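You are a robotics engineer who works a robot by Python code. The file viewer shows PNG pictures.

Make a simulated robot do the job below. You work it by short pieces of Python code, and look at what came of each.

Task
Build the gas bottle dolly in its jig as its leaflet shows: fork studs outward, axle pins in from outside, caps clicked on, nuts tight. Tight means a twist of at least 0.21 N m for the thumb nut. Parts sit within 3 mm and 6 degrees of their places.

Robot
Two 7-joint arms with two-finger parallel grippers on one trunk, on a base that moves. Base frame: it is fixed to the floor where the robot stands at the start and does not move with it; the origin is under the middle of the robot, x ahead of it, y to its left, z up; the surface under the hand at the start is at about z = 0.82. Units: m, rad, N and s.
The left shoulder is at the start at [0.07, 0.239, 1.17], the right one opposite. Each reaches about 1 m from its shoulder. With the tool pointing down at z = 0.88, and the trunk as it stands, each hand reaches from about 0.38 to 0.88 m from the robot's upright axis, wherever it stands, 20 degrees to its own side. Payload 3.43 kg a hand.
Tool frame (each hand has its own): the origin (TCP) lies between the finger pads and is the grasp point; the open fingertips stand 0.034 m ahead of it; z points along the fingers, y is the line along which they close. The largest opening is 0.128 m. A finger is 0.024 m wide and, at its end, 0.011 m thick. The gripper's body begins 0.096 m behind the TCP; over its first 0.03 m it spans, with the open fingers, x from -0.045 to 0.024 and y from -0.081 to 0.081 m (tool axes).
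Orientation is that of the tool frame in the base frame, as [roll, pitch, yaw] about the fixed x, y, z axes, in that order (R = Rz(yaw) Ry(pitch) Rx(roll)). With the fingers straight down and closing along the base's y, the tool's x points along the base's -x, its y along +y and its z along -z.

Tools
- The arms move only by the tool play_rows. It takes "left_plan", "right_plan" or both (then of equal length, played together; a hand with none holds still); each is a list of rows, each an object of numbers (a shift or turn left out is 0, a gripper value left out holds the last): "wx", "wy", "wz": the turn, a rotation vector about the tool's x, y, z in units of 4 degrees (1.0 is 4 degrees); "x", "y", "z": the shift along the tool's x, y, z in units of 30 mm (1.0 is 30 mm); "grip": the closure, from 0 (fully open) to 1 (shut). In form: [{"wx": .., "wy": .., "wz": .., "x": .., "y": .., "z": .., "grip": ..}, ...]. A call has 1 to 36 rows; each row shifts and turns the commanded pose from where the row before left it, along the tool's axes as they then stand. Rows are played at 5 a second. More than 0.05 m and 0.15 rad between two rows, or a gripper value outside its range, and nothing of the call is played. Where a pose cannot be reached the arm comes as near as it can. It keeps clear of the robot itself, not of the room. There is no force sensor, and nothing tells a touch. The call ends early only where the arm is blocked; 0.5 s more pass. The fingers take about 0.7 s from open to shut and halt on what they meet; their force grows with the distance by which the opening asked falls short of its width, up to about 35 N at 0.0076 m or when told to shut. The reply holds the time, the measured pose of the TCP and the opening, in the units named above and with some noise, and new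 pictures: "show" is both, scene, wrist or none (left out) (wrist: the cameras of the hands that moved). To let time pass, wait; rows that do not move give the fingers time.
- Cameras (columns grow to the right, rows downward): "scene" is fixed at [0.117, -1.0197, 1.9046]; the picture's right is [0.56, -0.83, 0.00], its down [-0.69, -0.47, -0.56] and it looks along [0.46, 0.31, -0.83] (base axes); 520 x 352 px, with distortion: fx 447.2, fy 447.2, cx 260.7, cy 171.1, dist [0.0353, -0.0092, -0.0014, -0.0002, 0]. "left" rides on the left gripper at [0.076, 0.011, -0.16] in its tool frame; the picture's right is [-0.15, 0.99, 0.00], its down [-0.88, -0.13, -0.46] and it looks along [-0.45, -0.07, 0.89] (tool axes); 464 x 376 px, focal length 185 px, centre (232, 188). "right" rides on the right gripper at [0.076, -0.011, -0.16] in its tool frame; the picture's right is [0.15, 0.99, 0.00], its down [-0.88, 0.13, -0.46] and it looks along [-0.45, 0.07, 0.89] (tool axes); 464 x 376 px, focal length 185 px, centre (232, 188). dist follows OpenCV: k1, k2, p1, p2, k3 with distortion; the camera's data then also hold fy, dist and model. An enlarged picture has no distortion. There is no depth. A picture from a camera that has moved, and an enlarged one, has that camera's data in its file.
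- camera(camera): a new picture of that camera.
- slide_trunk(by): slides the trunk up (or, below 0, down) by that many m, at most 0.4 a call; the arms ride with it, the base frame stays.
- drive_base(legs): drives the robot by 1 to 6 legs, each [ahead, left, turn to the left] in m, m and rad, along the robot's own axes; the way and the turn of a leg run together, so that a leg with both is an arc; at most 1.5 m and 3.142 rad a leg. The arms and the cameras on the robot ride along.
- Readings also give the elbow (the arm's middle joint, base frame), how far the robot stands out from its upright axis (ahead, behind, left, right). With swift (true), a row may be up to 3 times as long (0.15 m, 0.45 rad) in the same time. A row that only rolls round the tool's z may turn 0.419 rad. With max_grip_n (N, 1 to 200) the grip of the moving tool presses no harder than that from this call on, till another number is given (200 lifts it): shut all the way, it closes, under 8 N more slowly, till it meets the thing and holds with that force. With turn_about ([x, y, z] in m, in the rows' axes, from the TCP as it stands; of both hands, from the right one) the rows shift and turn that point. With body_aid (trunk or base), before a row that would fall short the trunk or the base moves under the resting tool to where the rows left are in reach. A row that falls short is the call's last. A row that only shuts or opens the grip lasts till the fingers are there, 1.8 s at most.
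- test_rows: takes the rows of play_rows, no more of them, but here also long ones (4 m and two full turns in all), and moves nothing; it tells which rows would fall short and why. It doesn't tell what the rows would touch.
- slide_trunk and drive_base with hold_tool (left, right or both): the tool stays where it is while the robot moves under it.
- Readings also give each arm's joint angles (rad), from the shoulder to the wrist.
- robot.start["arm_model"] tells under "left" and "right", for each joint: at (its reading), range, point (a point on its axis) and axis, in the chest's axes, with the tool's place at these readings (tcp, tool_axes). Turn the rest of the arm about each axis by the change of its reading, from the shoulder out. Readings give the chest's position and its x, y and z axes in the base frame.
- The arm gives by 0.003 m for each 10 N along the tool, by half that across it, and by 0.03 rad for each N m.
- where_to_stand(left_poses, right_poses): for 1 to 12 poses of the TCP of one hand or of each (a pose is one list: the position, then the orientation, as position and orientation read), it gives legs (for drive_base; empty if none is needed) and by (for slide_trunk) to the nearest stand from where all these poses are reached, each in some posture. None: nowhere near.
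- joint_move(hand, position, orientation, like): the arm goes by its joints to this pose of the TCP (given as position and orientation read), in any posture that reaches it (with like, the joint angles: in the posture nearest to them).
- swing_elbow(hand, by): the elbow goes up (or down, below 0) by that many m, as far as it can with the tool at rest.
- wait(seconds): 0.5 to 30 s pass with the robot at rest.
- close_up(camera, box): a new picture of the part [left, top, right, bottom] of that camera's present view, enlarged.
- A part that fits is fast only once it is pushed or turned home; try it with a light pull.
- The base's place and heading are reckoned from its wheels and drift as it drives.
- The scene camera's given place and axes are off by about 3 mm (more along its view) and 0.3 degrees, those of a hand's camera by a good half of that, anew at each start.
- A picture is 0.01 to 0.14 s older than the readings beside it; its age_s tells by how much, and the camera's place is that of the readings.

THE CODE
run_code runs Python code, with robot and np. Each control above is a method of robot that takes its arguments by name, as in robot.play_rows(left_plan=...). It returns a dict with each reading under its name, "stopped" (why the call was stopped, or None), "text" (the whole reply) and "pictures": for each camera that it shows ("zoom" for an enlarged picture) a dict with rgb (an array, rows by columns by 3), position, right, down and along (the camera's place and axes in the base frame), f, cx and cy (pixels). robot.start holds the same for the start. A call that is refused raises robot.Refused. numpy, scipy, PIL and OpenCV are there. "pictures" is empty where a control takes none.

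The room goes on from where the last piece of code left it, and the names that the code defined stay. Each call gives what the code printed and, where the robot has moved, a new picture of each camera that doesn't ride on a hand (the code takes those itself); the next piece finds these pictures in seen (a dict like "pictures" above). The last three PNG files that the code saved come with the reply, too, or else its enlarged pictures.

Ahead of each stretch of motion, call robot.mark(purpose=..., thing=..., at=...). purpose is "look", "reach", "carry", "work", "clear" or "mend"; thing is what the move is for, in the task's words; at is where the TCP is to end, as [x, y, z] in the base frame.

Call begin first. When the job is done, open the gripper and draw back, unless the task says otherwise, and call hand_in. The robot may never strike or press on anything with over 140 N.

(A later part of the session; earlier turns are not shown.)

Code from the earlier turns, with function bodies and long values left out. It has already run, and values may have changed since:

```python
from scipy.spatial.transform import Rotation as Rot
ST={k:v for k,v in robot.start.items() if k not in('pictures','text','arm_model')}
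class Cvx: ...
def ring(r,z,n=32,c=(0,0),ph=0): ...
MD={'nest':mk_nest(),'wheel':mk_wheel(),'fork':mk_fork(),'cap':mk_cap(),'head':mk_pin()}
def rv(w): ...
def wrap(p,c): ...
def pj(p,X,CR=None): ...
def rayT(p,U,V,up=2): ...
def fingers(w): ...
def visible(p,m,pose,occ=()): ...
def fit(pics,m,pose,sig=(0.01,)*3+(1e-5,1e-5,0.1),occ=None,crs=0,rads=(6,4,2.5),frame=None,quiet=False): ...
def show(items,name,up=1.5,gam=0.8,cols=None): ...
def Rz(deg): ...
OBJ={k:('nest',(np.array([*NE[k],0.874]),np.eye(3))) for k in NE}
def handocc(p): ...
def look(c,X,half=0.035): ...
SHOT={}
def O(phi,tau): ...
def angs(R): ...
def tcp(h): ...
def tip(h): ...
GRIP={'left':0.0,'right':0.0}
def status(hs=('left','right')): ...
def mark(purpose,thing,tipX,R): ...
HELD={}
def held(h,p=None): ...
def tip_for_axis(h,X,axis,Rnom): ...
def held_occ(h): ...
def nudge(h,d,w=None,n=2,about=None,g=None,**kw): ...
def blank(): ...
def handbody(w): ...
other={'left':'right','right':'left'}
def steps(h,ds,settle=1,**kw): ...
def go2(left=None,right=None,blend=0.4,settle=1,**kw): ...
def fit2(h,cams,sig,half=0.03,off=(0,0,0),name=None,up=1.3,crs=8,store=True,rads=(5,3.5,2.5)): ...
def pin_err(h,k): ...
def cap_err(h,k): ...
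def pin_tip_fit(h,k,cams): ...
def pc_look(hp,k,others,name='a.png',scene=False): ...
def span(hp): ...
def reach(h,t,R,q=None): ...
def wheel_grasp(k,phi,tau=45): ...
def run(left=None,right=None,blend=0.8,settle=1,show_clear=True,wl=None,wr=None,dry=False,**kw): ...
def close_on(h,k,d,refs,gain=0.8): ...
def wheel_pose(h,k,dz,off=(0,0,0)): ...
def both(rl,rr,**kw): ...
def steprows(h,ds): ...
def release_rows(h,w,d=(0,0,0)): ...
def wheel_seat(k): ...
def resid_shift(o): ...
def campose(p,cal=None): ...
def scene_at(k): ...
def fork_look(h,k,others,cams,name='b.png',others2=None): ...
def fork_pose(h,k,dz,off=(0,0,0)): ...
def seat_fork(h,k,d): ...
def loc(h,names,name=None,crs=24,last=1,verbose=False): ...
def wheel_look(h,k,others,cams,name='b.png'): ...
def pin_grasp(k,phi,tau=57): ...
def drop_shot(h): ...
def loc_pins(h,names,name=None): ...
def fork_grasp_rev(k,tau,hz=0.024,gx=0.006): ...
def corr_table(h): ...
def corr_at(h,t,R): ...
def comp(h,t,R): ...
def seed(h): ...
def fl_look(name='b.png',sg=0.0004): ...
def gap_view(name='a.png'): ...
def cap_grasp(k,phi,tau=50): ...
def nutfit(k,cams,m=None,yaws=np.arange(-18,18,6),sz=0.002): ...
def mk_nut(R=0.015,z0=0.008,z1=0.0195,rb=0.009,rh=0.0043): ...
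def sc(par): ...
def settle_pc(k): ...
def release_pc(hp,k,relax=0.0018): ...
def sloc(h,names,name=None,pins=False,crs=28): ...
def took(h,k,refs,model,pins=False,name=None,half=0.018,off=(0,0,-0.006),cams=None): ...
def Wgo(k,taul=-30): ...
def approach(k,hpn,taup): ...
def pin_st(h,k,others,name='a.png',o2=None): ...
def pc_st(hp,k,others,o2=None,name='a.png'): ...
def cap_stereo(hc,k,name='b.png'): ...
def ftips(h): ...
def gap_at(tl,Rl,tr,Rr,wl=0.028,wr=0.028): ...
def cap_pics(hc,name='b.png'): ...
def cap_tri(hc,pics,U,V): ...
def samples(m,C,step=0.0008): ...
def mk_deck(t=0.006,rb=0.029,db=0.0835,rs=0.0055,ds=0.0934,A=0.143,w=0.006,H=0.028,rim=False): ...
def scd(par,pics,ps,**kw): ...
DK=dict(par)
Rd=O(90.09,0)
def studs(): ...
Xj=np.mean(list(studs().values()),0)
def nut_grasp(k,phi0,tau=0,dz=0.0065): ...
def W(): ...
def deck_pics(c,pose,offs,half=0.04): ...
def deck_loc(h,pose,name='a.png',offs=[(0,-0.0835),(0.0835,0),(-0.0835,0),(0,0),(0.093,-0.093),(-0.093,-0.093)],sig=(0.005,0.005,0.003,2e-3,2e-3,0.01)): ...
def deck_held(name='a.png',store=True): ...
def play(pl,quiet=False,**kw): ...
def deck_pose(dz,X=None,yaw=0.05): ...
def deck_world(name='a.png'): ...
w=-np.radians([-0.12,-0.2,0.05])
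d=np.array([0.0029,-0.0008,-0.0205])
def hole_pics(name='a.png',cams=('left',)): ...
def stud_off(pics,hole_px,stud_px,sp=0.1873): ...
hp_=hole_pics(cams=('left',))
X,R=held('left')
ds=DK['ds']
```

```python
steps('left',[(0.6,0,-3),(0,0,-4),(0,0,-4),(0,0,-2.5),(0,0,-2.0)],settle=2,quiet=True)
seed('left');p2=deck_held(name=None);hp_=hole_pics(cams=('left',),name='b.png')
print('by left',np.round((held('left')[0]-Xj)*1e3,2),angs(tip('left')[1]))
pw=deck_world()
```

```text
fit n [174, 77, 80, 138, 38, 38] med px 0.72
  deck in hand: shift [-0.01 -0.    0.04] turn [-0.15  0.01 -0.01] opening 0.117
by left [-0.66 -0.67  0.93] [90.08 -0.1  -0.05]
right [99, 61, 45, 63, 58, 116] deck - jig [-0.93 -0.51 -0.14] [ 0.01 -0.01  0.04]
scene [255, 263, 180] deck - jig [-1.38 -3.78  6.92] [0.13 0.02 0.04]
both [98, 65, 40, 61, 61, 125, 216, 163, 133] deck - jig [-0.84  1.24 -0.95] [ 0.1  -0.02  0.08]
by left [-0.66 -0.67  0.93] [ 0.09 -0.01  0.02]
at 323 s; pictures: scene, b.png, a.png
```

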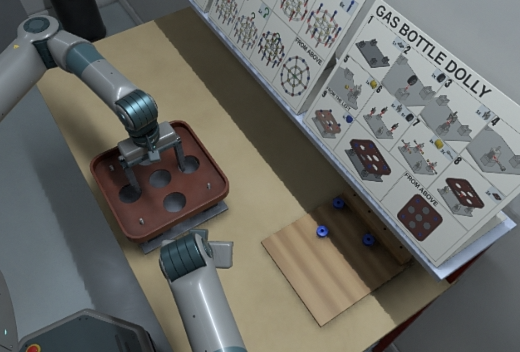

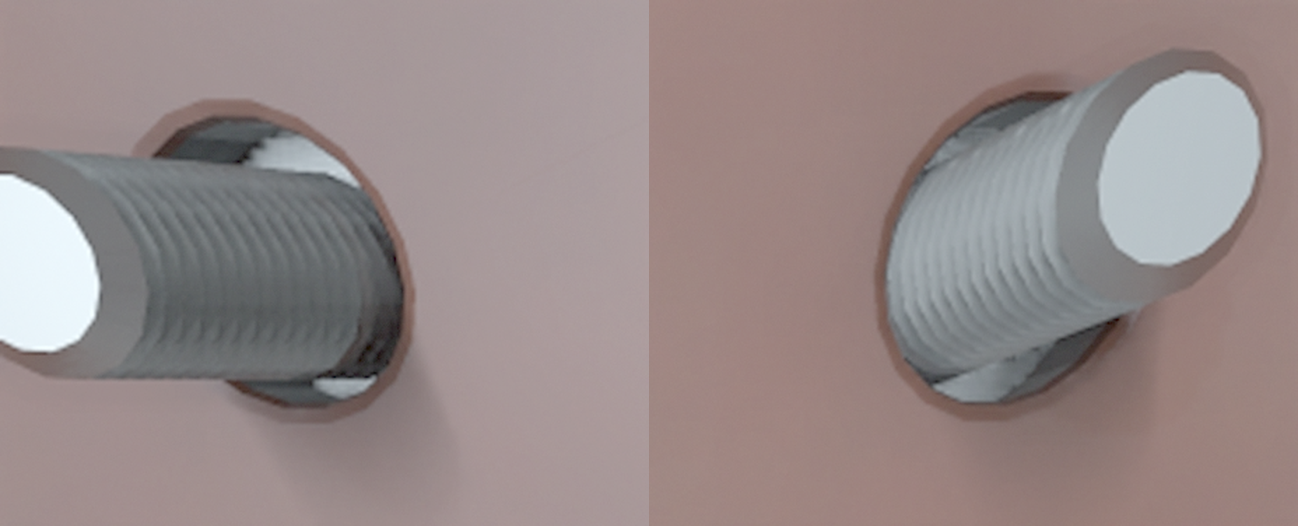

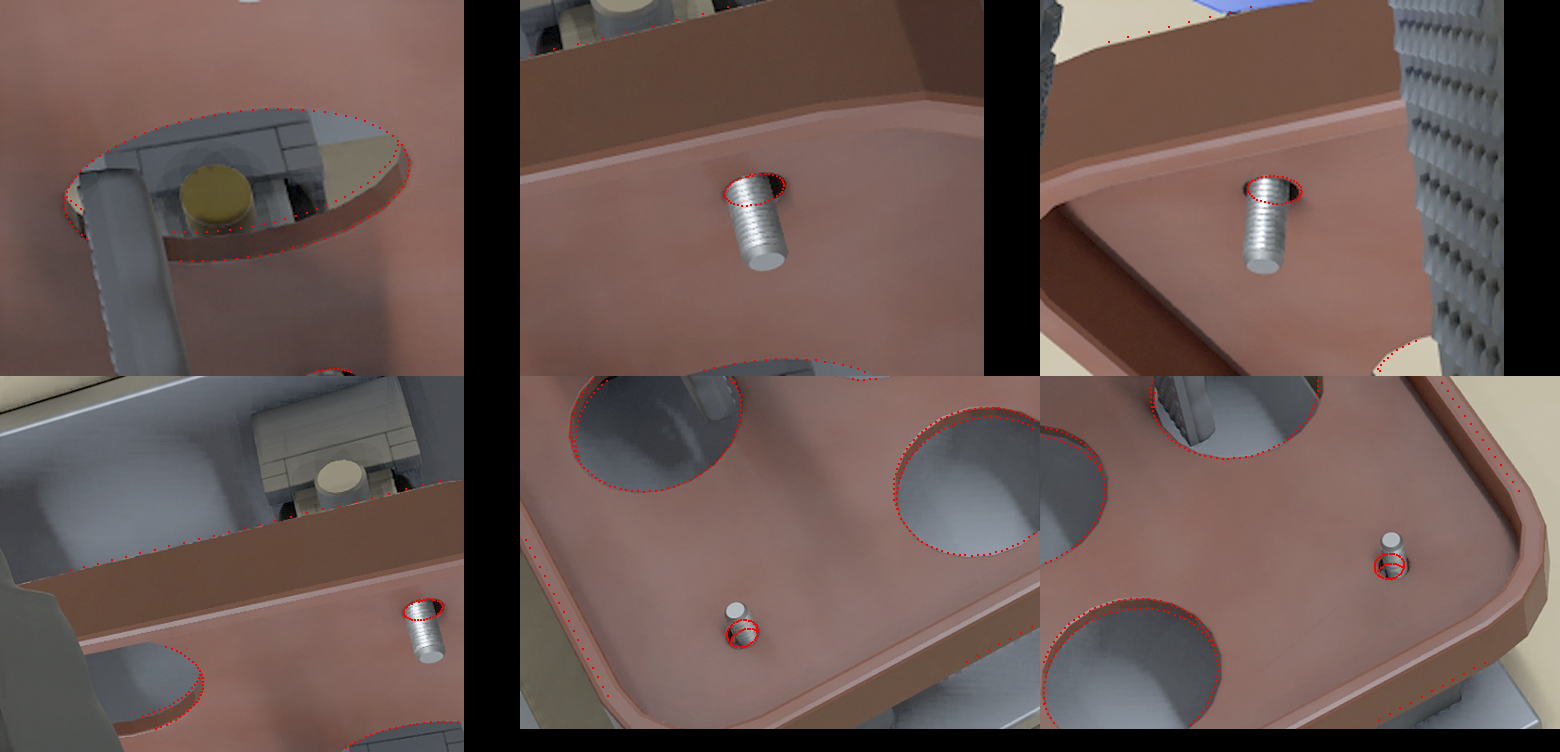

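```python
HD=HELD.pop('left');OBJ['deck']=('deck',(Xj+[-0.0008,-0.0002,0.0],Rz(0.05)))
STUD={k:np.r_[v[:2],0.9255] for k,v in studs().items()}
def nut_pose(h,k,gap,Rnom):
    """gap: from the nut's bottom to the stud's tip"""
    return tip_for_axis(h,STUD[k]+[0,0,gap],[0,0,1],Rnom)
tl,Rl=tip('left');tr,Rr=tip('right')
hn,Rhn=nut_pose('right','NR',0.05,O(78,0));print(hn,angs(Rhn),reach('right',hn,Rhn))
wl=[(tl+[0,0,0.012],Rl,0.128,0.2),(tl+[0,0,0.055],Rl,0.128,0.5),(np.array([0.66,-0.11,1.01]),O(55,0),0.07),(np.array([0.69,-0.03,1.0]),O(5,0),0.046,0.8)]
wr=[(tr+[-0.003,0.003,0],Rr,None,0.008),(np.array([0.58,-0.38,1.01]),O(68,12),None,0.7),(comp('right',hn,Rhn),Rhn,None,0.5)]
g_=GRIP['left'];GRIP['left']=0.0;run(wl,wr,dry=True,wr=0.029);GRIP['left']=g_
```

```text
[ 0.543  -0.2956  0.9818] [78.    0.46  0.01] (np.float64(0.1), array([ 1.81,  0.03, -1.58,  1.89, -1.35,  1.48, -2.75]))
left: 48:deck3/999 48:deck3/999 48:deck3/999 48:deck3/999 49:deck2/999 60:deck0/999 74:deck0/999 74:deck0/999 73:deck0/999 71:deck0/999 69:deck0/999 67:deck0/999 67:deck0/999
right: 87:deck0/119deck 87:deck0/119deck 87:deck0/119deck 87:deck0/118deck 87:deck0/118deck 87:deck0/118deck 87:deck0/117deck 86:deck0/117deck 86:deck0/116deck 81:deck0/99deck 74:deck0/65deck 74:deck0/66deck 65:deck0/60deck 54:deck0/51deck 49:deck0/44deck
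gap [165, 165, 163, 165, 187, 219, 251, 275, 269, 236, 213, 190, 165, 158]
test 24 rows: every row is in reach
at 323 s; pictures: scene
```

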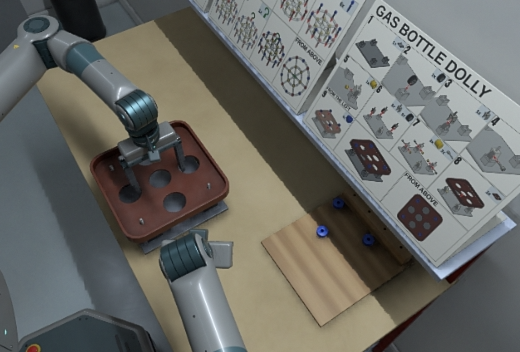

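```python
mark('clear','deck',wl[-1][0],wl[-1][1])
play({'left_plan':[dict(grip=0.0)]},quiet=True);print(ST['left_opening'])
tl,Rl=tip('left')
wl=[(tl+[0,0,0.012],Rl,0.128,0.2),(tl+[0,0,0.055],Rl,0.128,0.5),(np.array([0.66,-0.11,1.01]),O(55,0),0.07),(np.array([0.69,-0.03,1.0]),O(5,0),0.046,0.8)]
mark('carry','thumb nut',hn,Rhn)
run(wl,wr,show_clear=False)
seed('left');seed('right')
pics=[look('right',STUD['NR'],0.12),look('left',STUD['NR']+[0,0,0.02],0.06),look('scene',STUD['NR']+[0,0,0.02],0.06),look('left',Xj,0.2)]
show([(p,[(MD['deck'],OBJ['deck'][1])]) for p in pics],'a.png',up=1.4,gam=0.7)
```

```text
0.128
gap [167, 167, 165, 167, 188, 220, 251, 274, 262, 229, 210, 187, 165, 158]
test 23 rows: every row is in reach
left tip [ 0.6905 -0.0314  0.9992] [ 4.96  0.41 -0.38] open 0.046 q [ 1.65  1.11 -1.4   1.89 -1.46  1.78 -2.16] elb [0.45 0.2  1.19]
right tip [ 0.5424 -0.2961  0.9822] [78.24  0.49 -0.02] open 0.0286 q [ 1.8   0.02 -1.57  1.9  -1.36  1.5  -2.74] elb [ 0.57 -0.63  1.27]
at 329 s; pictures: scene, a.png
```

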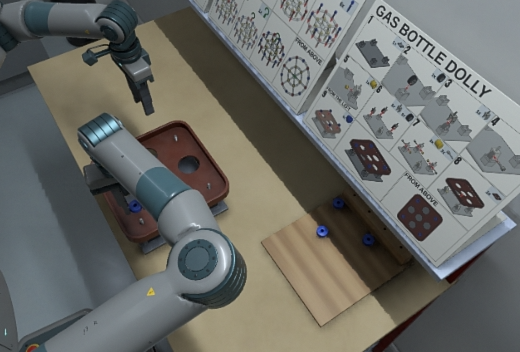

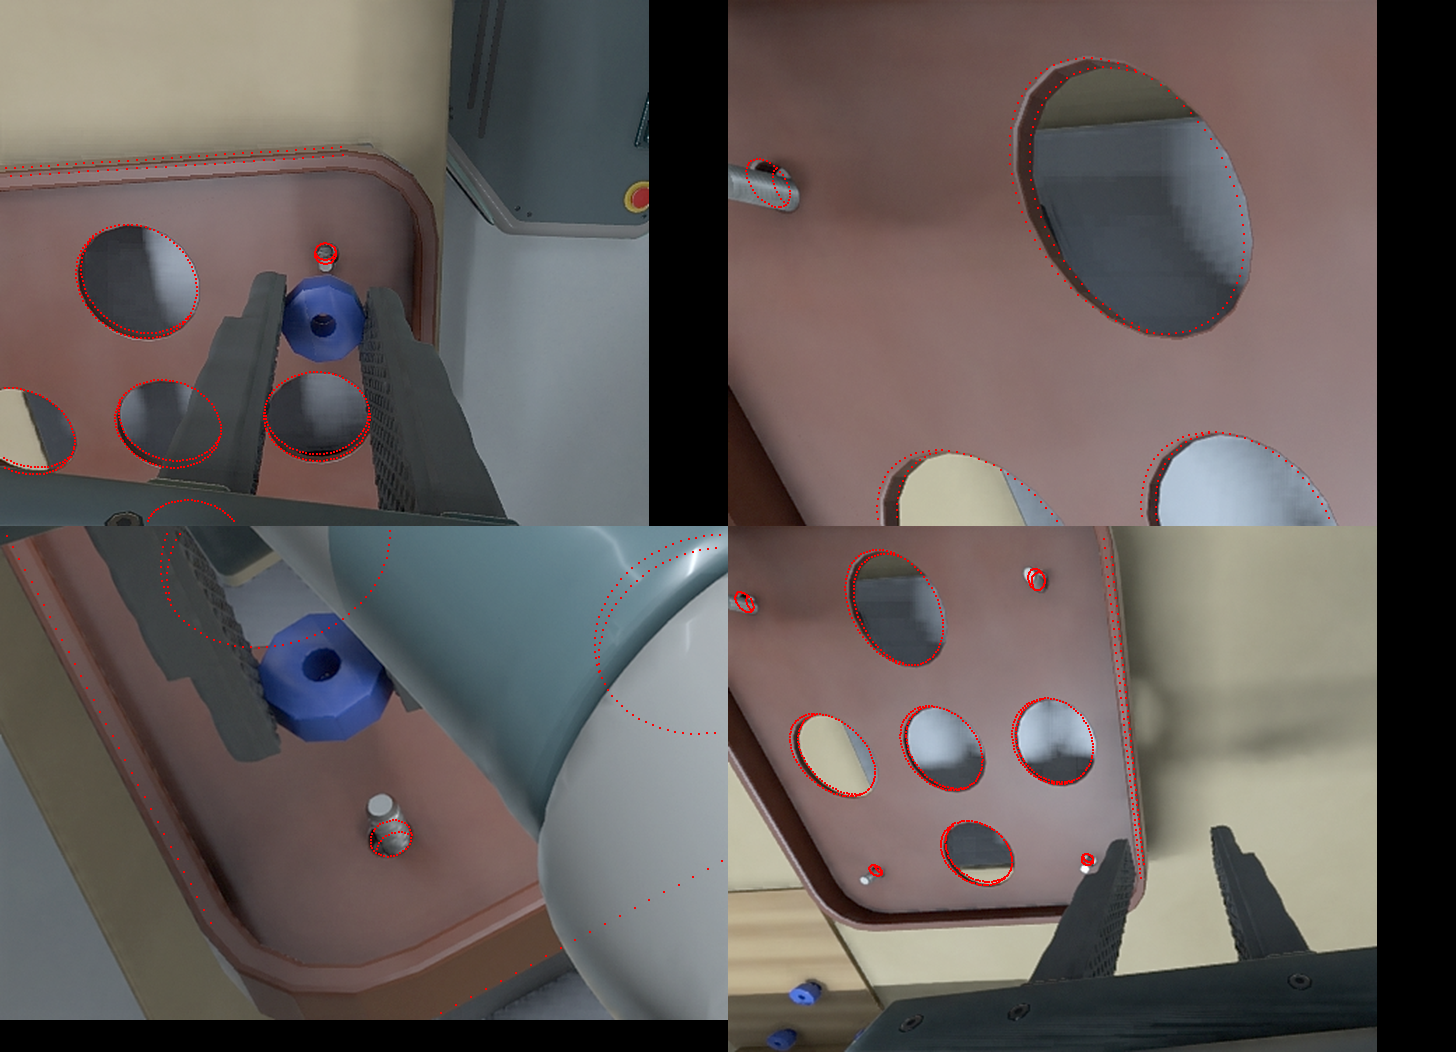

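```python
BIG=[(0,0),(0.0835,0),(-0.0835,0),(0,0.0835),(0,-0.0835)]
MD['deckh']=dict(MD['deck']);MD['deckh']['ln']=[];MD['deckh']['holes']=MD['deck']['holes'][:5]
def inview(h,X,mg=5):
    p=wrap(robot.camera(camera=h)['pictures'][h],h);C,R=campose(p)
    if ((np.array(X)-C)@R)[2]<0.03:return False
    u=pj(p,X)[0];return mg<u[0]<464-mg and mg<u[1]<376-mg
def dloc(h,name=None,tilt=0.002):
    if (h,ST['clock']) not in SHOT:seed(h)
    Xd,Rd_=OBJ['deck'][1];m=MD['deckh'];o=other[h]
    ex=sum([held_occ(a) for a in HELD],[])+[(handbody(ST[o+'_opening']),tcp(o)),(handbody(ST[h+'_opening'])[:5],tcp(h))];oc=lambda p:handocc(p)+ex
    pics=[look(h,Xd+Rd_@[a,b,0.004],0.04) for a,b in BIG if inview(h,Xd+Rd_@[a,b,0.004],-15)]
    pics=[p for p in pics if len(visible(p,m,(Xd,Rd_),oc(p))[0])>15]
    p2,ob=fit(pics,m,(Xd,Rd_),sig=(0.003,0.003,0.002,tilt,tilt,0.003),crs=20,occ=oc,frame=np.eye(3),quiet=True)
    r=np.concatenate([((pj(p,P@p2[1].T+p2[0])-Q)*N).sum(1) for p,P,Q,N in ob])
    if name:show([(p,[(m,p2)],oc) for p in pics],name,up=0.7,gam=0.6,cols=5)
    else:blank()
    C,_=campose(pics[0]);Rg=Rd_@p2[1].T;C2=Rg@(C-p2[0])+Xd;s=SHOT[(h,ST['clock'])]
    s[:3]+=C2-C;s[3:]=Rot.from_matrix(Rg@rv(s[3:])).as_rotvec()
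    print('  dloc',h,[len(o_[1]) for o_ in ob],'med %.2f'%np.median(np.abs(r)),'deck seen off by',np.round((p2[0]-Xd)*1e3,2),'shot',np.round(s*1e3,1))
MD['stud']=dict(pr=[Cvx(np.r_[ring(0.00385,-0.012,16),ring(0.00385,-0.0012,16),ring(0.0028,0,16)],skip=lambda p,q:p[2]<-0.01 and q[2]<-0.01)],ln=[])
def stud_fit(k,cams,name=None,sz=0.0005):
    pics=[look(c,STUD[k]-[0,0,0.004],0.014) for c in cams];oc=sum([held_occ(a) for a in HELD],[])+[(fingers(ST[h+'_opening']),tcp(h)) for h in('left','right')]
    ps,ob=fit(pics,MD['stud'],(STUD[k],np.eye(3)),sig=(0.002,0.002,sz,0.01,0.01,1e-5),crs=24,occ=oc,frame=np.eye(3),quiet=True,rads=(8,5,3))
    print('  stud',k,cams,[len(o[1]) for o in ob],'off',np.round((ps[0]-STUD[k])*1e3,2))
    if name:show([(p,[(MD['stud'],ps)],oc) for p in pics],name,up=1.0,gam=0.6,cols=3)
    return ps,pics
dloc('right','a.png');dloc('left','b.png')
its=[]
for k,c in(('NR','right'),('FR','right'),('NL','left'),('FL','left'),('FR','left'),('NR','scene'),('FR','scene'),('FL','scene')):
    if c=='scene' or inview(c,STUD[k]):
        try:ps,pp=stud_fit(k,[c]);its.append((pp[0],[(MD['stud'],ps)]))
        except Exception as e:print(k,c,'none')
show(its,'c.png',up=0.8,gam=0.6,cols=4)
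```

```text
dloc right [42, 54, 100, 133] med 0.64 deck seen off by [-1.15  0.04  1.3 ] shot [ 2.6  0.7 -1.4 -0.2  0.3  0.4]
  dloc left [113, 100, 116, 129, 102] med 0.66 deck seen off by [0.89 2.37 1.27] shot [-0.9 -4.7 -1.7 -0.9 -0.   1. ]
  stud NR ['right'] [49] off [0.8  0.47 0.04]
  stud FR ['right'] [48] off [0.42 0.46 0.05]
  stud NL ['left'] [44] off [ 0.46 -1.76  0.03]
  stud FL ['left'] [22] off [-1.14 -0.99 -0.01]
  stud FR ['left'] [50] off [ 0.02 -1.73  0.13]
  stud NR ['scene'] [54] off [0.56 1.43 0.06]
  stud FR ['scene'] [55] off [0.94 0.81 0.04]
  stud FL ['scene'] [47] off [-1.16 -3.62 -0.19]
at 329 s; pictures: a.png, b.png, c.png
```

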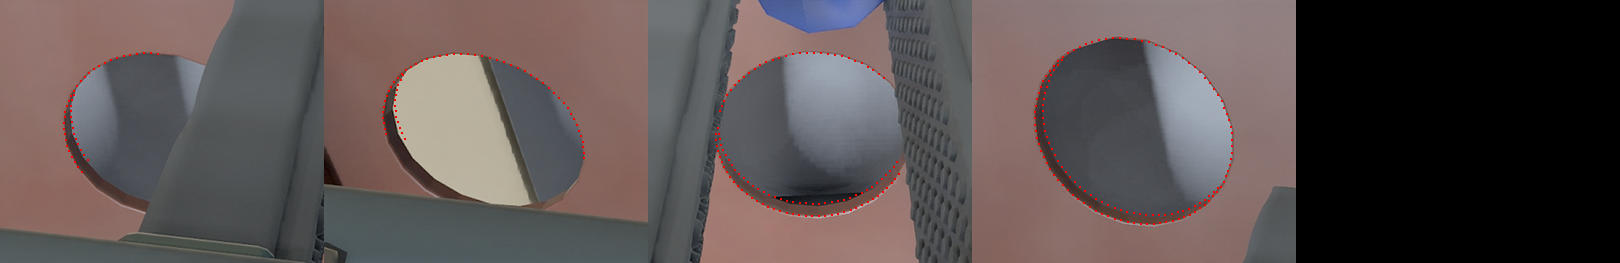

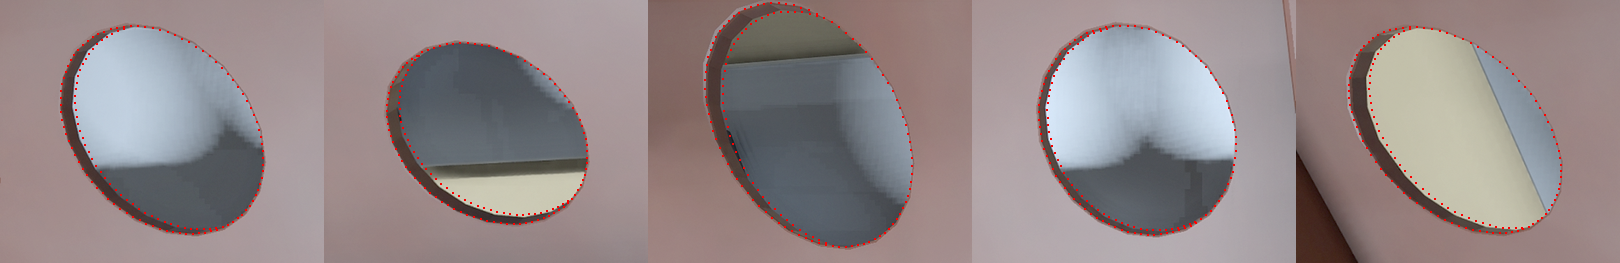

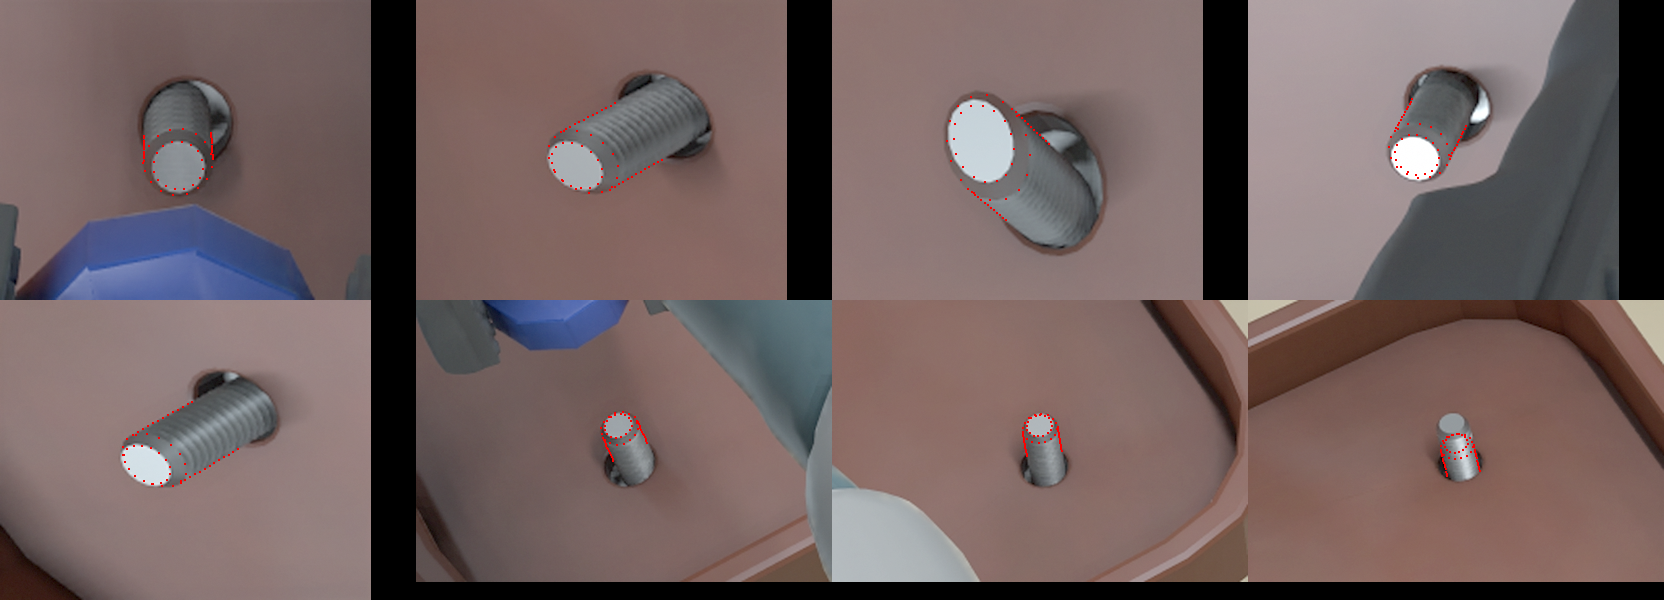

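```python
ps,_=stud_fit('FR',['right','left'],sz=0.003);zt=ps[0][2];STUD['FR']=ps[0].copy()
for k,c in(('NR','right'),('NL','left'),('FL','left')):
    STUD[k][2]=zt;ps,_=stud_fit(k,[c],sz=1e-5);STUD[k]=ps[0].copy()
print(STUD)
fit2('right',['right'],(0.0005,0.0004,0.0005,0.01,0.01,0.05),half=0.024,off=(0,0,0.012),name='b.png',crs=12);print(np.round(HELD['right'][2][0]*1e3,2))
def nut_err(h,k):
    X,R=held(h);e=X-STUD[k];print('nut bottom - stud tip',np.round(e*1e3,2),'tilt',np.round(np.degrees(R[:2,2]),2),'yaw %.1f'%np.degrees(np.arctan2(R[1,0],R[0,0])),'hand',angs(tip(h)[1]),'open',ST[h+'_opening'],'j7 %.2f'%ST[h+'_joint angles'][6]);return e
nut_err('right','NR')
X,R=held('right');p=look('scene',X+[0,0,0.01],0.03);show([(p,[(MD['nut'],(X,R))])],'a.png')
```

```text
stud FR ['right', 'left'] [57, 54] off [-0.74 -0.07  1.83]
  stud NR ['right'] [50] off [ 0.78 -0.05  0.  ]
  stud NL ['left'] [45] off [ 0.87 -1.37  0.  ]
  stud FL ['left'] [11] off [-0.27 -0.37 -0.  ]
{'NR': array([ 0.5433, -0.2957,  0.9273]), 'FR': array([ 0.729 , -0.295 ,  0.9273]), 'NL': array([ 0.5428, -0.1101,  0.9273]), 'FL': array([ 0.7294, -0.1095,  0.9273])}
  fit n [238] med px 0.51
  held n1 shift(tool,mm) [-0.09  0.02  0.15] turn(tool,deg) [0.01 0.36 0.23]
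[0.09 0.48 6.48]
nut bottom - stud tip [ 1.18  0.37 47.02] tilt [0.05 0.34] yaw 77.9 hand [78.26  0.47 -0.  ] open 0.0286 j7 -2.73
at 329 s; pictures: b.png, a.png
```

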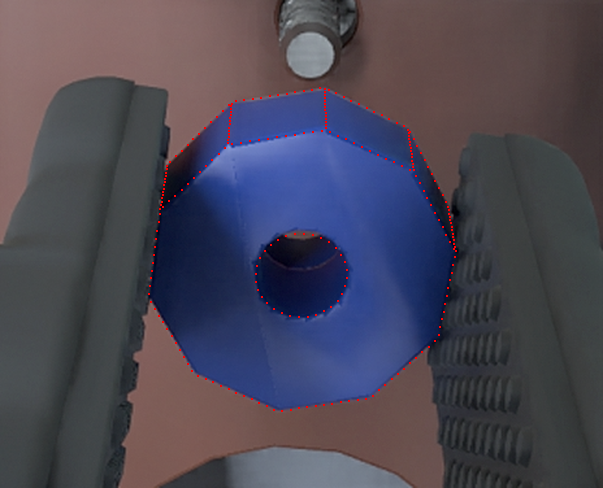

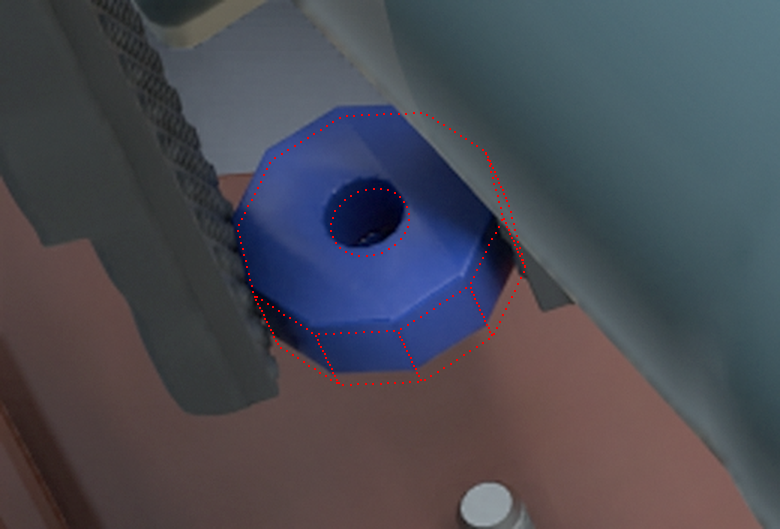

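```python
def nut_over(h,k,gap,phi,tau=0):
    R=O(phi,tau);_,_,(x,Rr)=HELD[h]
    if tau!=0:return nut_pose(h,k,gap,R)
    return STUD[k]+[0,0,gap]-R@x,R
t,R=nut_over('right','NR',0.0025,80)
go2(None,[(t+[0,0,0.012],R,None,0.45),(t,R,None,0.2)],settle=2,quiet=True)
dloc('right');e=nut_err('right','NR')
def nut_view(h,k,name='a.png',cams=None):
    X,R=held(h) if h in HELD else OBJ['N'+k][1];cams=cams or [h,'scene']
    pics=[look(c,X+[0,0,0.008],0.028) for c in cams];show([(p,[(MD['nut'],(X,R))]) for p in pics],name,up=1.2,gam=0.7,cols=3)
nut_view('right','NR')
```

```text
dloc right [15, 31, 125] med 0.56 deck seen off by [-1.09  0.95  1.16] shot [ 2.6 -0.3 -1.1 -0.   0.   0.7]
nut bottom - stud tip [ 0.75 -0.71  3.08] tilt [0.42 0.87] yaw 79.4 hand [79.74 -0.11  0.27] open 0.0286 j7 -2.75
at 331 s; pictures: scene, z.png, a.png
```

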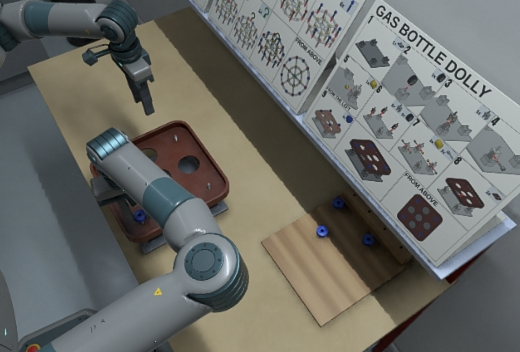

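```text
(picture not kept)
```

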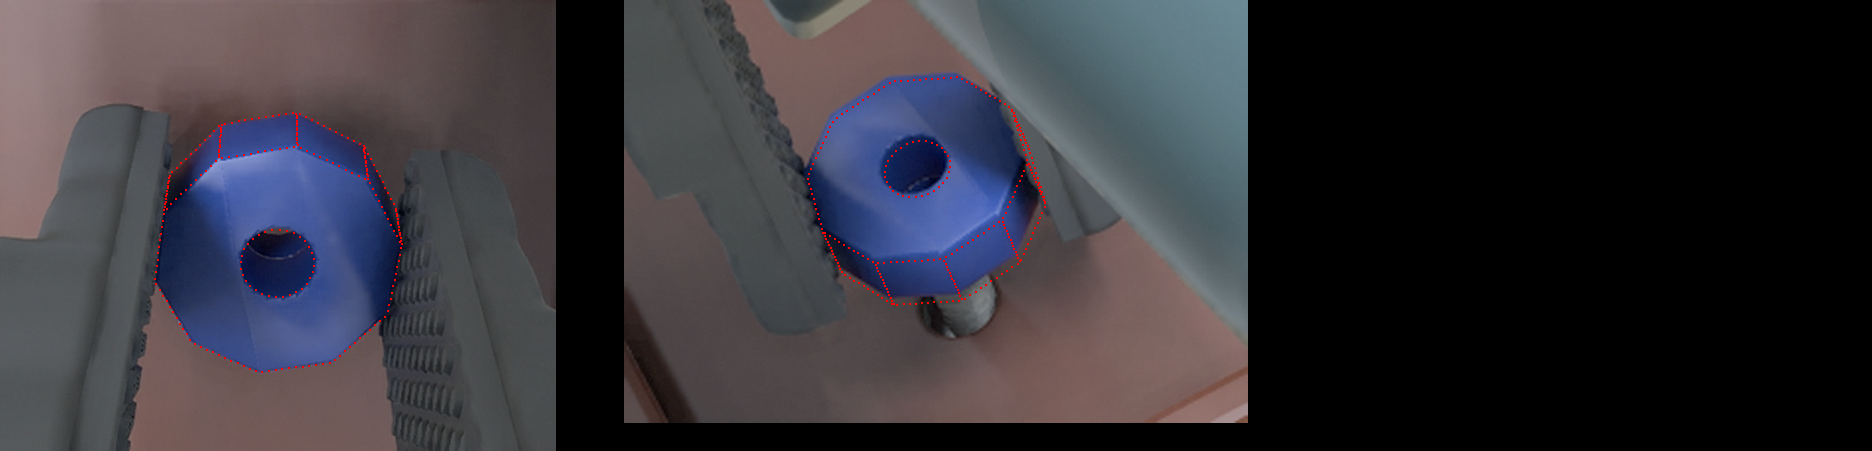

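```python
steps('right',[(-0.7,0.6,-1),(0,0,-2),(0,0,-2),(0,0,-2),(0,0,-2)],settle=2,quiet=True)
dloc('right',name='b.png');e=nut_err('right','NR');nut_view('right','NR')
```

```text
dloc right [30, 129] med 0.57 deck seen off by [-1.54 -0.57  0.87] shot [ 3.   1.3 -0.7 -0.   0.4 -0.2]
nut bottom - stud tip [-0.23  0.39 -5.19] tilt [0.5  0.82] yaw 79.4 hand [79.79 -0.08  0.36] open 0.0286 j7 -2.74
at 332 s; pictures: scene, b.png, a.png
```

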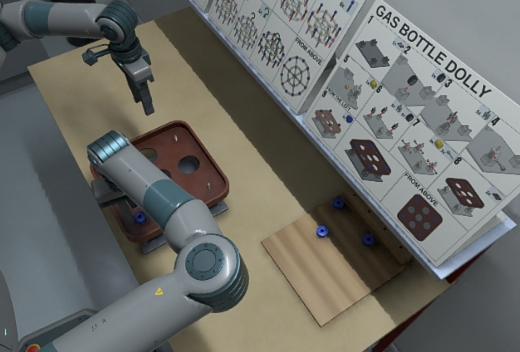

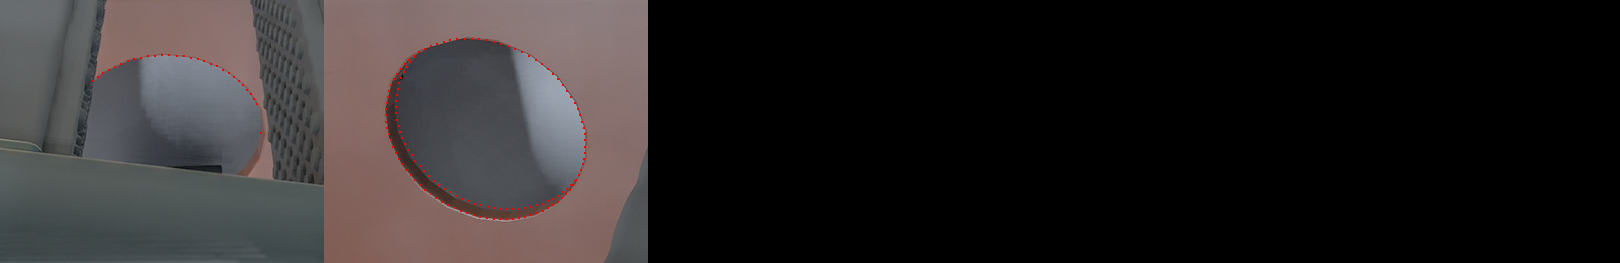

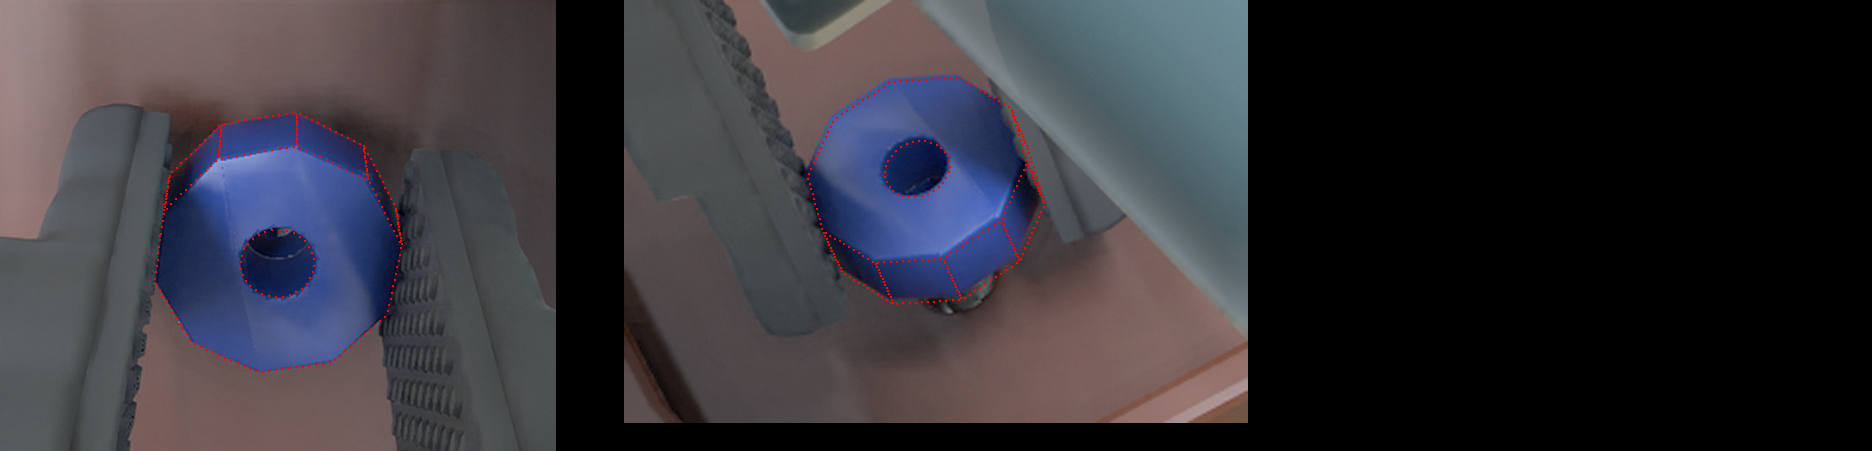

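```python
z0=ST['right_position'][2] if 'right_position' in ST else None
steps('right',[(0,0,-2),(0,0,-2)],settle=2,quiet=True)
dloc('right',name=None);e=nut_err('right','NR');nut_view('right','NR');print(list(ST.keys()))
```

```text
dloc right [29, 119] med 0.54 deck seen off by [-3.04 -0.97  1.55] shot [ 4.5  1.7 -1.4  0.2  0.5 -0.8]
nut bottom - stud tip [-0.35  0.04 -8.91] tilt [0.5  0.77] yaw 79.3 hand [79.71 -0.03  0.37] open 0.0286 j7 -2.74
['stopped', 'clock', 'left_position', 'left_orientation', 'left_opening', 'left_joint angles', 'left_elbow', 'right_position', 'right_orientation', 'right_opening', 'right_joint angles', 'right_elbow', 'trunk travel left (down, up)', 'robot x, y, heading', 'stands out', 'chest position', 'chest axes', "left joints allow a turn about the tool's z of", "right joints allow a turn about the tool's z of"]
at 333 s; pictures: scene, z.png, a.png
```

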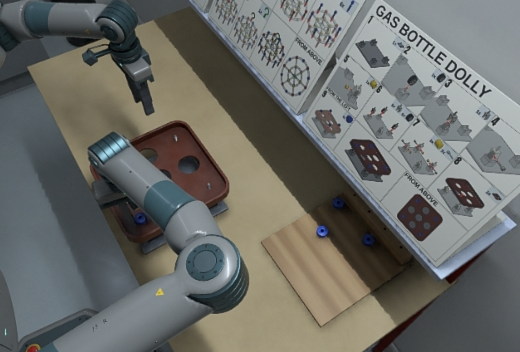

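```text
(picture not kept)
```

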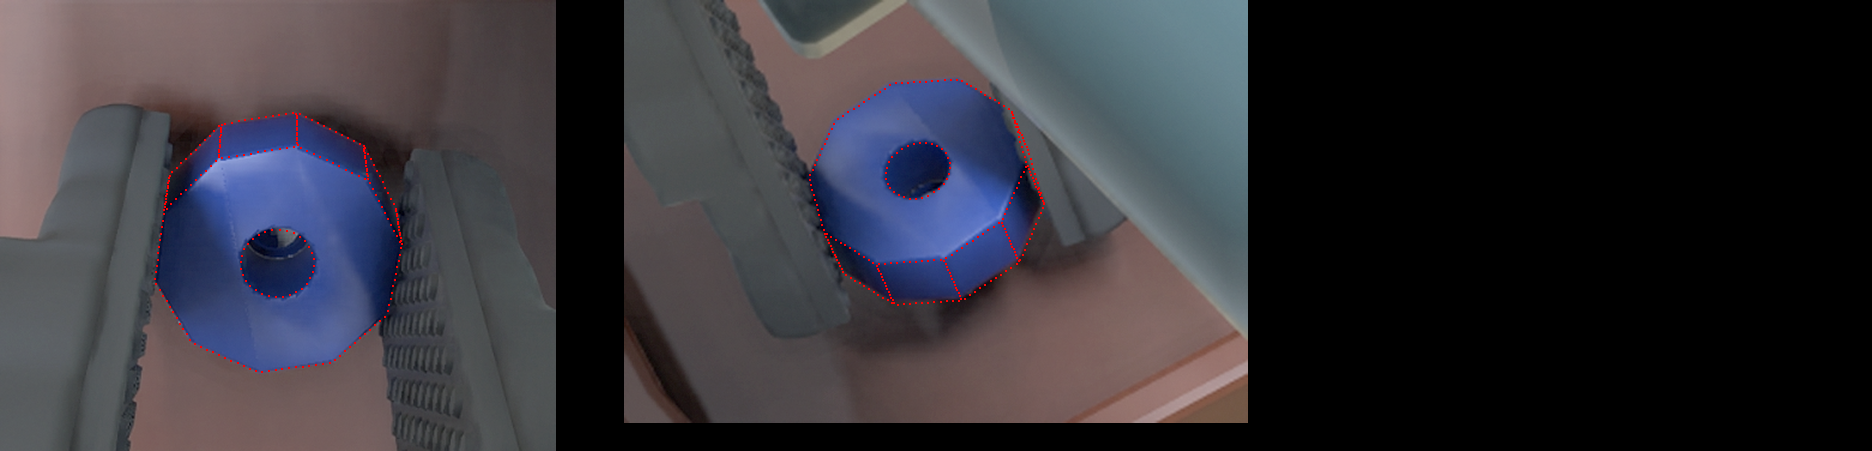

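```python
steps('right',[(0,0,-2),(0,0,-2)],settle=2,quiet=True)
dloc('right',name=None);e=nut_err('right','NR')
def bore_view(h,name='a.png',cams=None):
    X,R=held(h);pics=[look(h,X+[0,0,0.0193],0.009),look(h,X+[0,0,0.008],0.028),look('scene',X+[0,0,0.008],0.028)];show([(pics[0],)]+[(p,[(MD['nut'],(X,R))]) for p in pics[1:]],name,up=1.0,gam=0.6,cols=3)
bore_view('right');print(ST['right_position'],ST["right joints allow a turn about the tool's z of"])
```

```text
dloc right [29, 128] med 0.60 deck seen off by [-1.57 -1.22  0.86] shot [ 3.1  2.  -0.7  0.   0.4 -0.3]
nut bottom - stud tip [ -0.5    0.13 -13.17] tilt [0.57 0.76] yaw 79.4 hand [79.78 -0.04  0.44] open 0.0286 j7 -2.74
[0.3808, -0.4863, 0.9554] [6.109, -0.175]
at 334 s; pictures: scene, z.png, a.png
```

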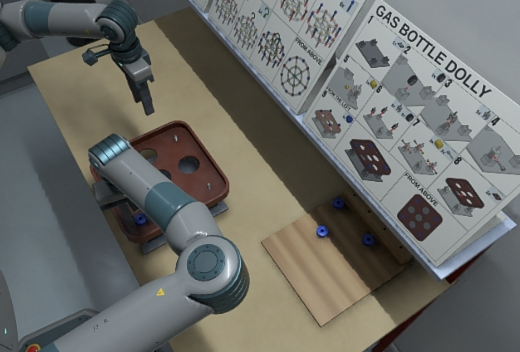

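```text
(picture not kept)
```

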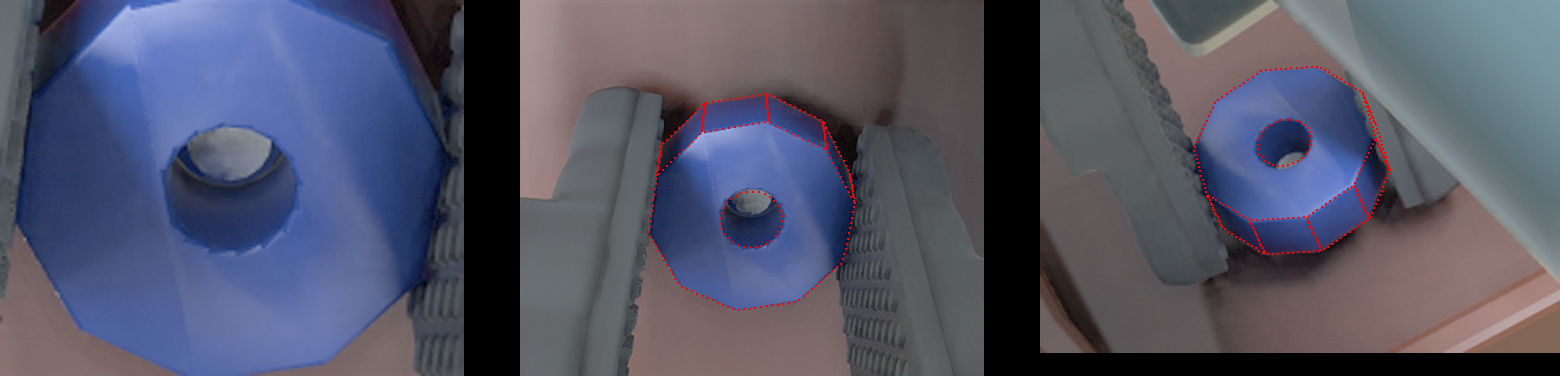

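```python
steps('right',[(0.3,0,-1.5),(0,0,-1.5)],settle=2,quiet=True)
dloc('right',name=None);e=nut_err('right','NR');bore_view('right');print(ST['right_position'])
```

```text
dloc right [29, 112] med 0.53 deck seen off by [-0.66 -1.59  1.01] shot [ 2.1  2.4 -0.8  0.2  0.6 -1.1]
nut bottom - stud tip [ -0.54   0.28 -13.43] tilt [0.27 0.85] yaw 79.4 hand [79.76 -0.07  0.13] open 0.0286 j7 -2.74
[0.3809, -0.486, 0.9553]
at 335 s; pictures: scene, z.png, a.png
```

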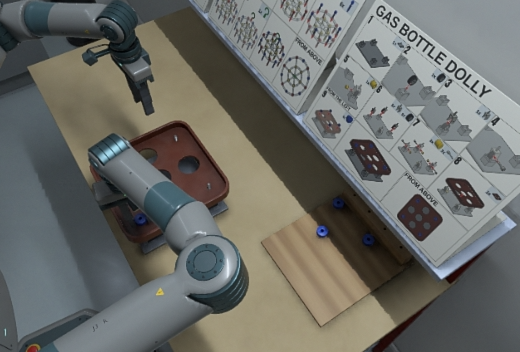

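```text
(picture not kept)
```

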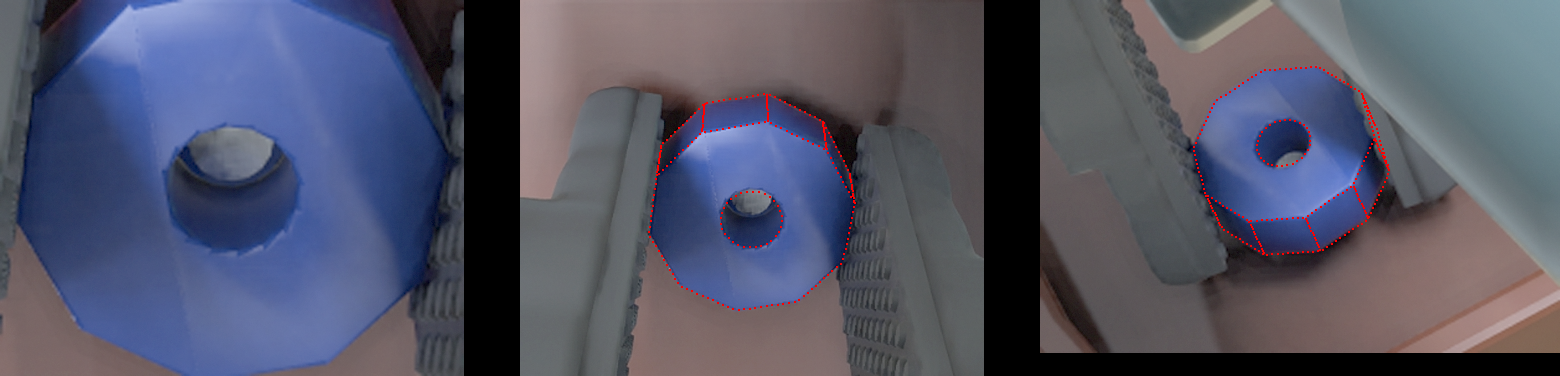

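```python
def roll_rows(deg,dz=0,step=20):
    n=int(np.ceil(abs(deg)/step));return [dict(wz=deg/n/4,z=dz*1e-3/0.03/n) for _ in range(n)]
def nut_state(h,k,name='a.png'):
    dloc(h,name=None);r0=HELD[h][2]
    fit2(h,[h],(0.0005,0.0003,0.0003,0.01,0.01,0.1),half=0.024,off=(0,0,0.012),crs=0,rads=(10,6,4,2.5))
    x,Rr=HELD[h][2];print('  nut in hand',np.round(x*1e3,2),'slip deg %.1f'%np.degrees(np.arctan2(Rr[1,0],-Rr[0,0])))
    e=nut_err(h,k);print('  z reading',ST[h+'_position'][2]);bore_view(h,name);return e
mark('work','thumb nut',tip('right')[0]-[0,0,0.003],tip('right')[1])
play({'right_plan':roll_rows(120,0.3)+[{}]},quiet=True,max_grip_n=20)
e=nut_state('right','NR')
```

```text
dloc right [142, 76, 122, 104, 34] med 0.52 deck seen off by [-1.33  1.9   1.71] shot [ 2.5 -1.1 -1.3 -0.5 -0.7  0.7]
  fit n [220] med px 0.51
  held n1 shift(tool,mm) [ 0.05  0.   -0.07] turn(tool,deg) [-0.08 -0.21  0.75]
  nut in hand [0.13 0.48 6.42] slip deg -1.1
nut bottom - stud tip [  0.3   -0.91 -13.72] tilt [ 0.41 -0.64] yaw -41.2 hand [-40.05  -0.12   0.16] open 0.0285 j7 -0.66
  z reading 0.9546
at 337 s; pictures: scene, z.png, a.png
```

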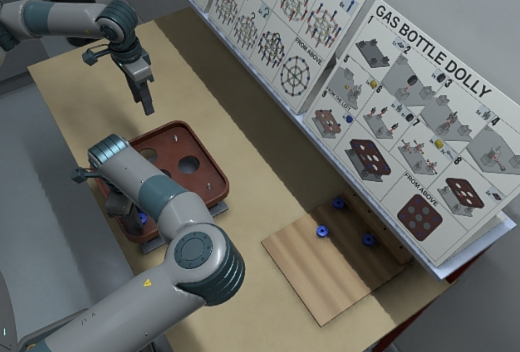

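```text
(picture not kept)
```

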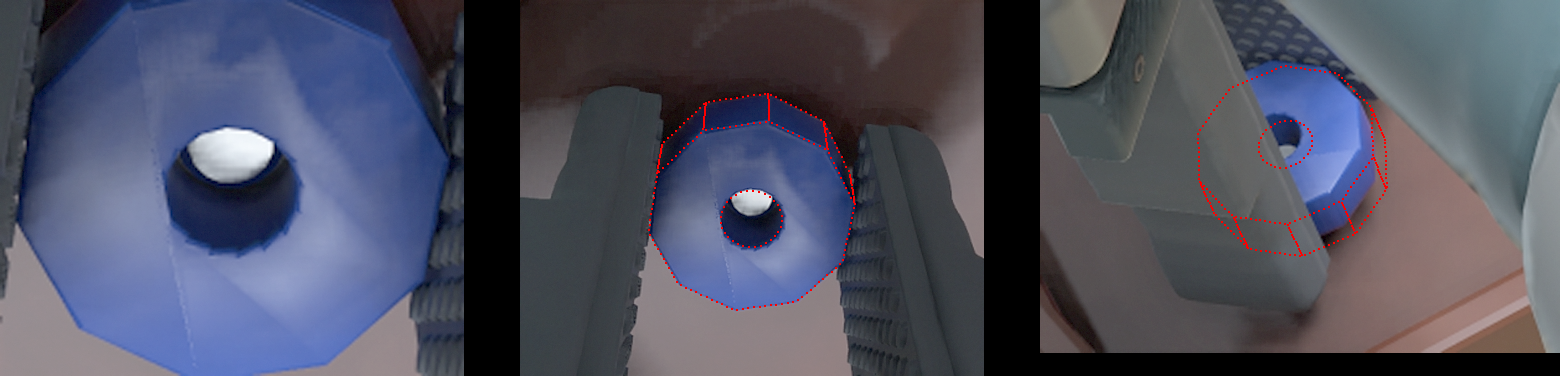

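```python
play({'right_plan':roll_rows(100,0.4)+[{}]},quiet=True)
e=nut_state('right','NR')
```

```text
dloc right [107, 145, 140] med 0.62 deck seen off by [1.15 0.16 1.49] shot [ 0.5  0.5 -1.3 -0.1 -0.2  2. ]
  fit n [241] med px 0.63
  held n1 shift(tool,mm) [ 0.08  0.02 -0.07] turn(tool,deg) [-0.14  0.36 -0.16]
  nut in hand [0.21 0.5  6.35] slip deg -1.0
nut bottom - stud tip [ -1.23  -1.13 -14.5 ] tilt [-0.85 -0.37] yaw -141.2 hand [-140.22    0.07    0.05] open 0.0285 j7 1.06
  z reading 0.9542
at 338 s; pictures: scene, z.png, a.png
```

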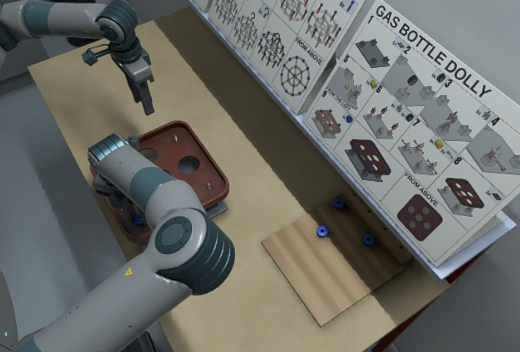

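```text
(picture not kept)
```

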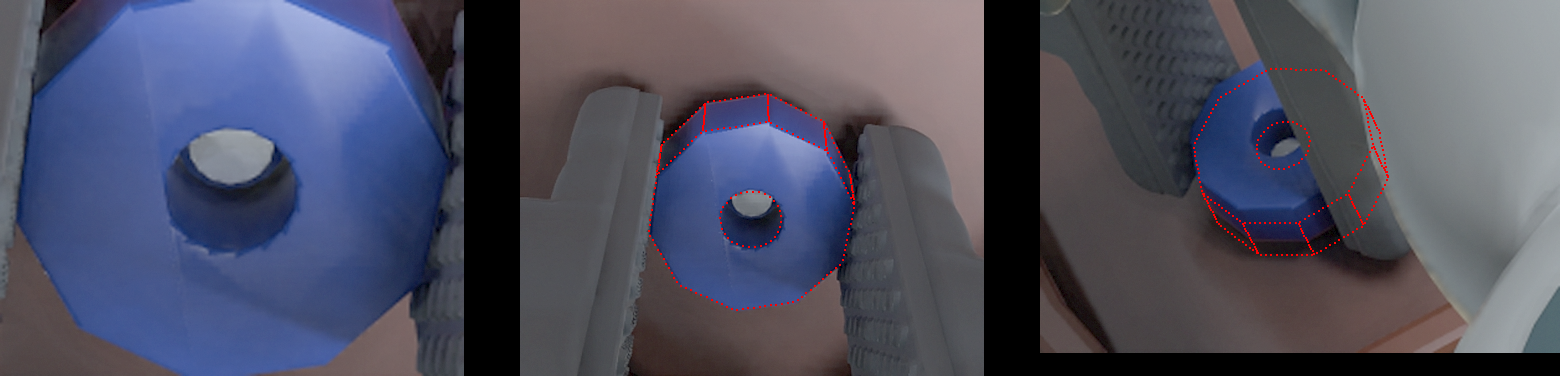

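```python
play({'right_plan':roll_rows(100,0.3)+[{}]},quiet=True)
e=nut_state('right','NR');status(['right'])
```

```text
dloc right [151, 100, 36, 30, 146] med 0.53 deck seen off by [-1.05 -1.06  0.09] shot [ 2.9  1.6 -0.   0.4 -0.1  2. ]
  fit n [219] med px 0.63
  held n1 shift(tool,mm) [-0.01  0.01  0.06] turn(tool,deg) [0.03 0.17 0.29]
  nut in hand [0.19 0.5  6.41] slip deg -1.3
nut bottom - stud tip [ -1.09   0.18 -14.44] tilt [-0.19  0.94] yaw 118.6 hand [119.86   0.22   0.12] open 0.0284 j7 2.72
  z reading 0.9531
right tip [ 0.5426 -0.2951  0.9193] [119.86   0.22   0.12] open 0.0284 q [ 2.08 -0.09 -2.02  1.91 -1.18  0.97  2.72] elb [ 0.54 -0.59  1.37]
at 340 s; pictures: scene, z.png, a.png
```

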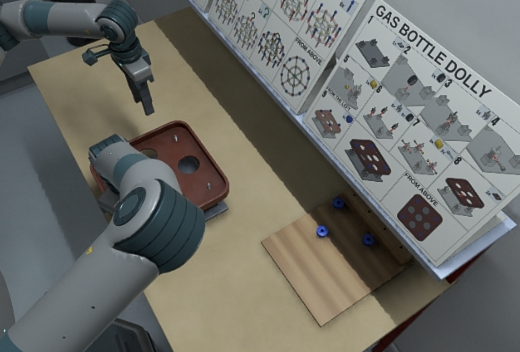

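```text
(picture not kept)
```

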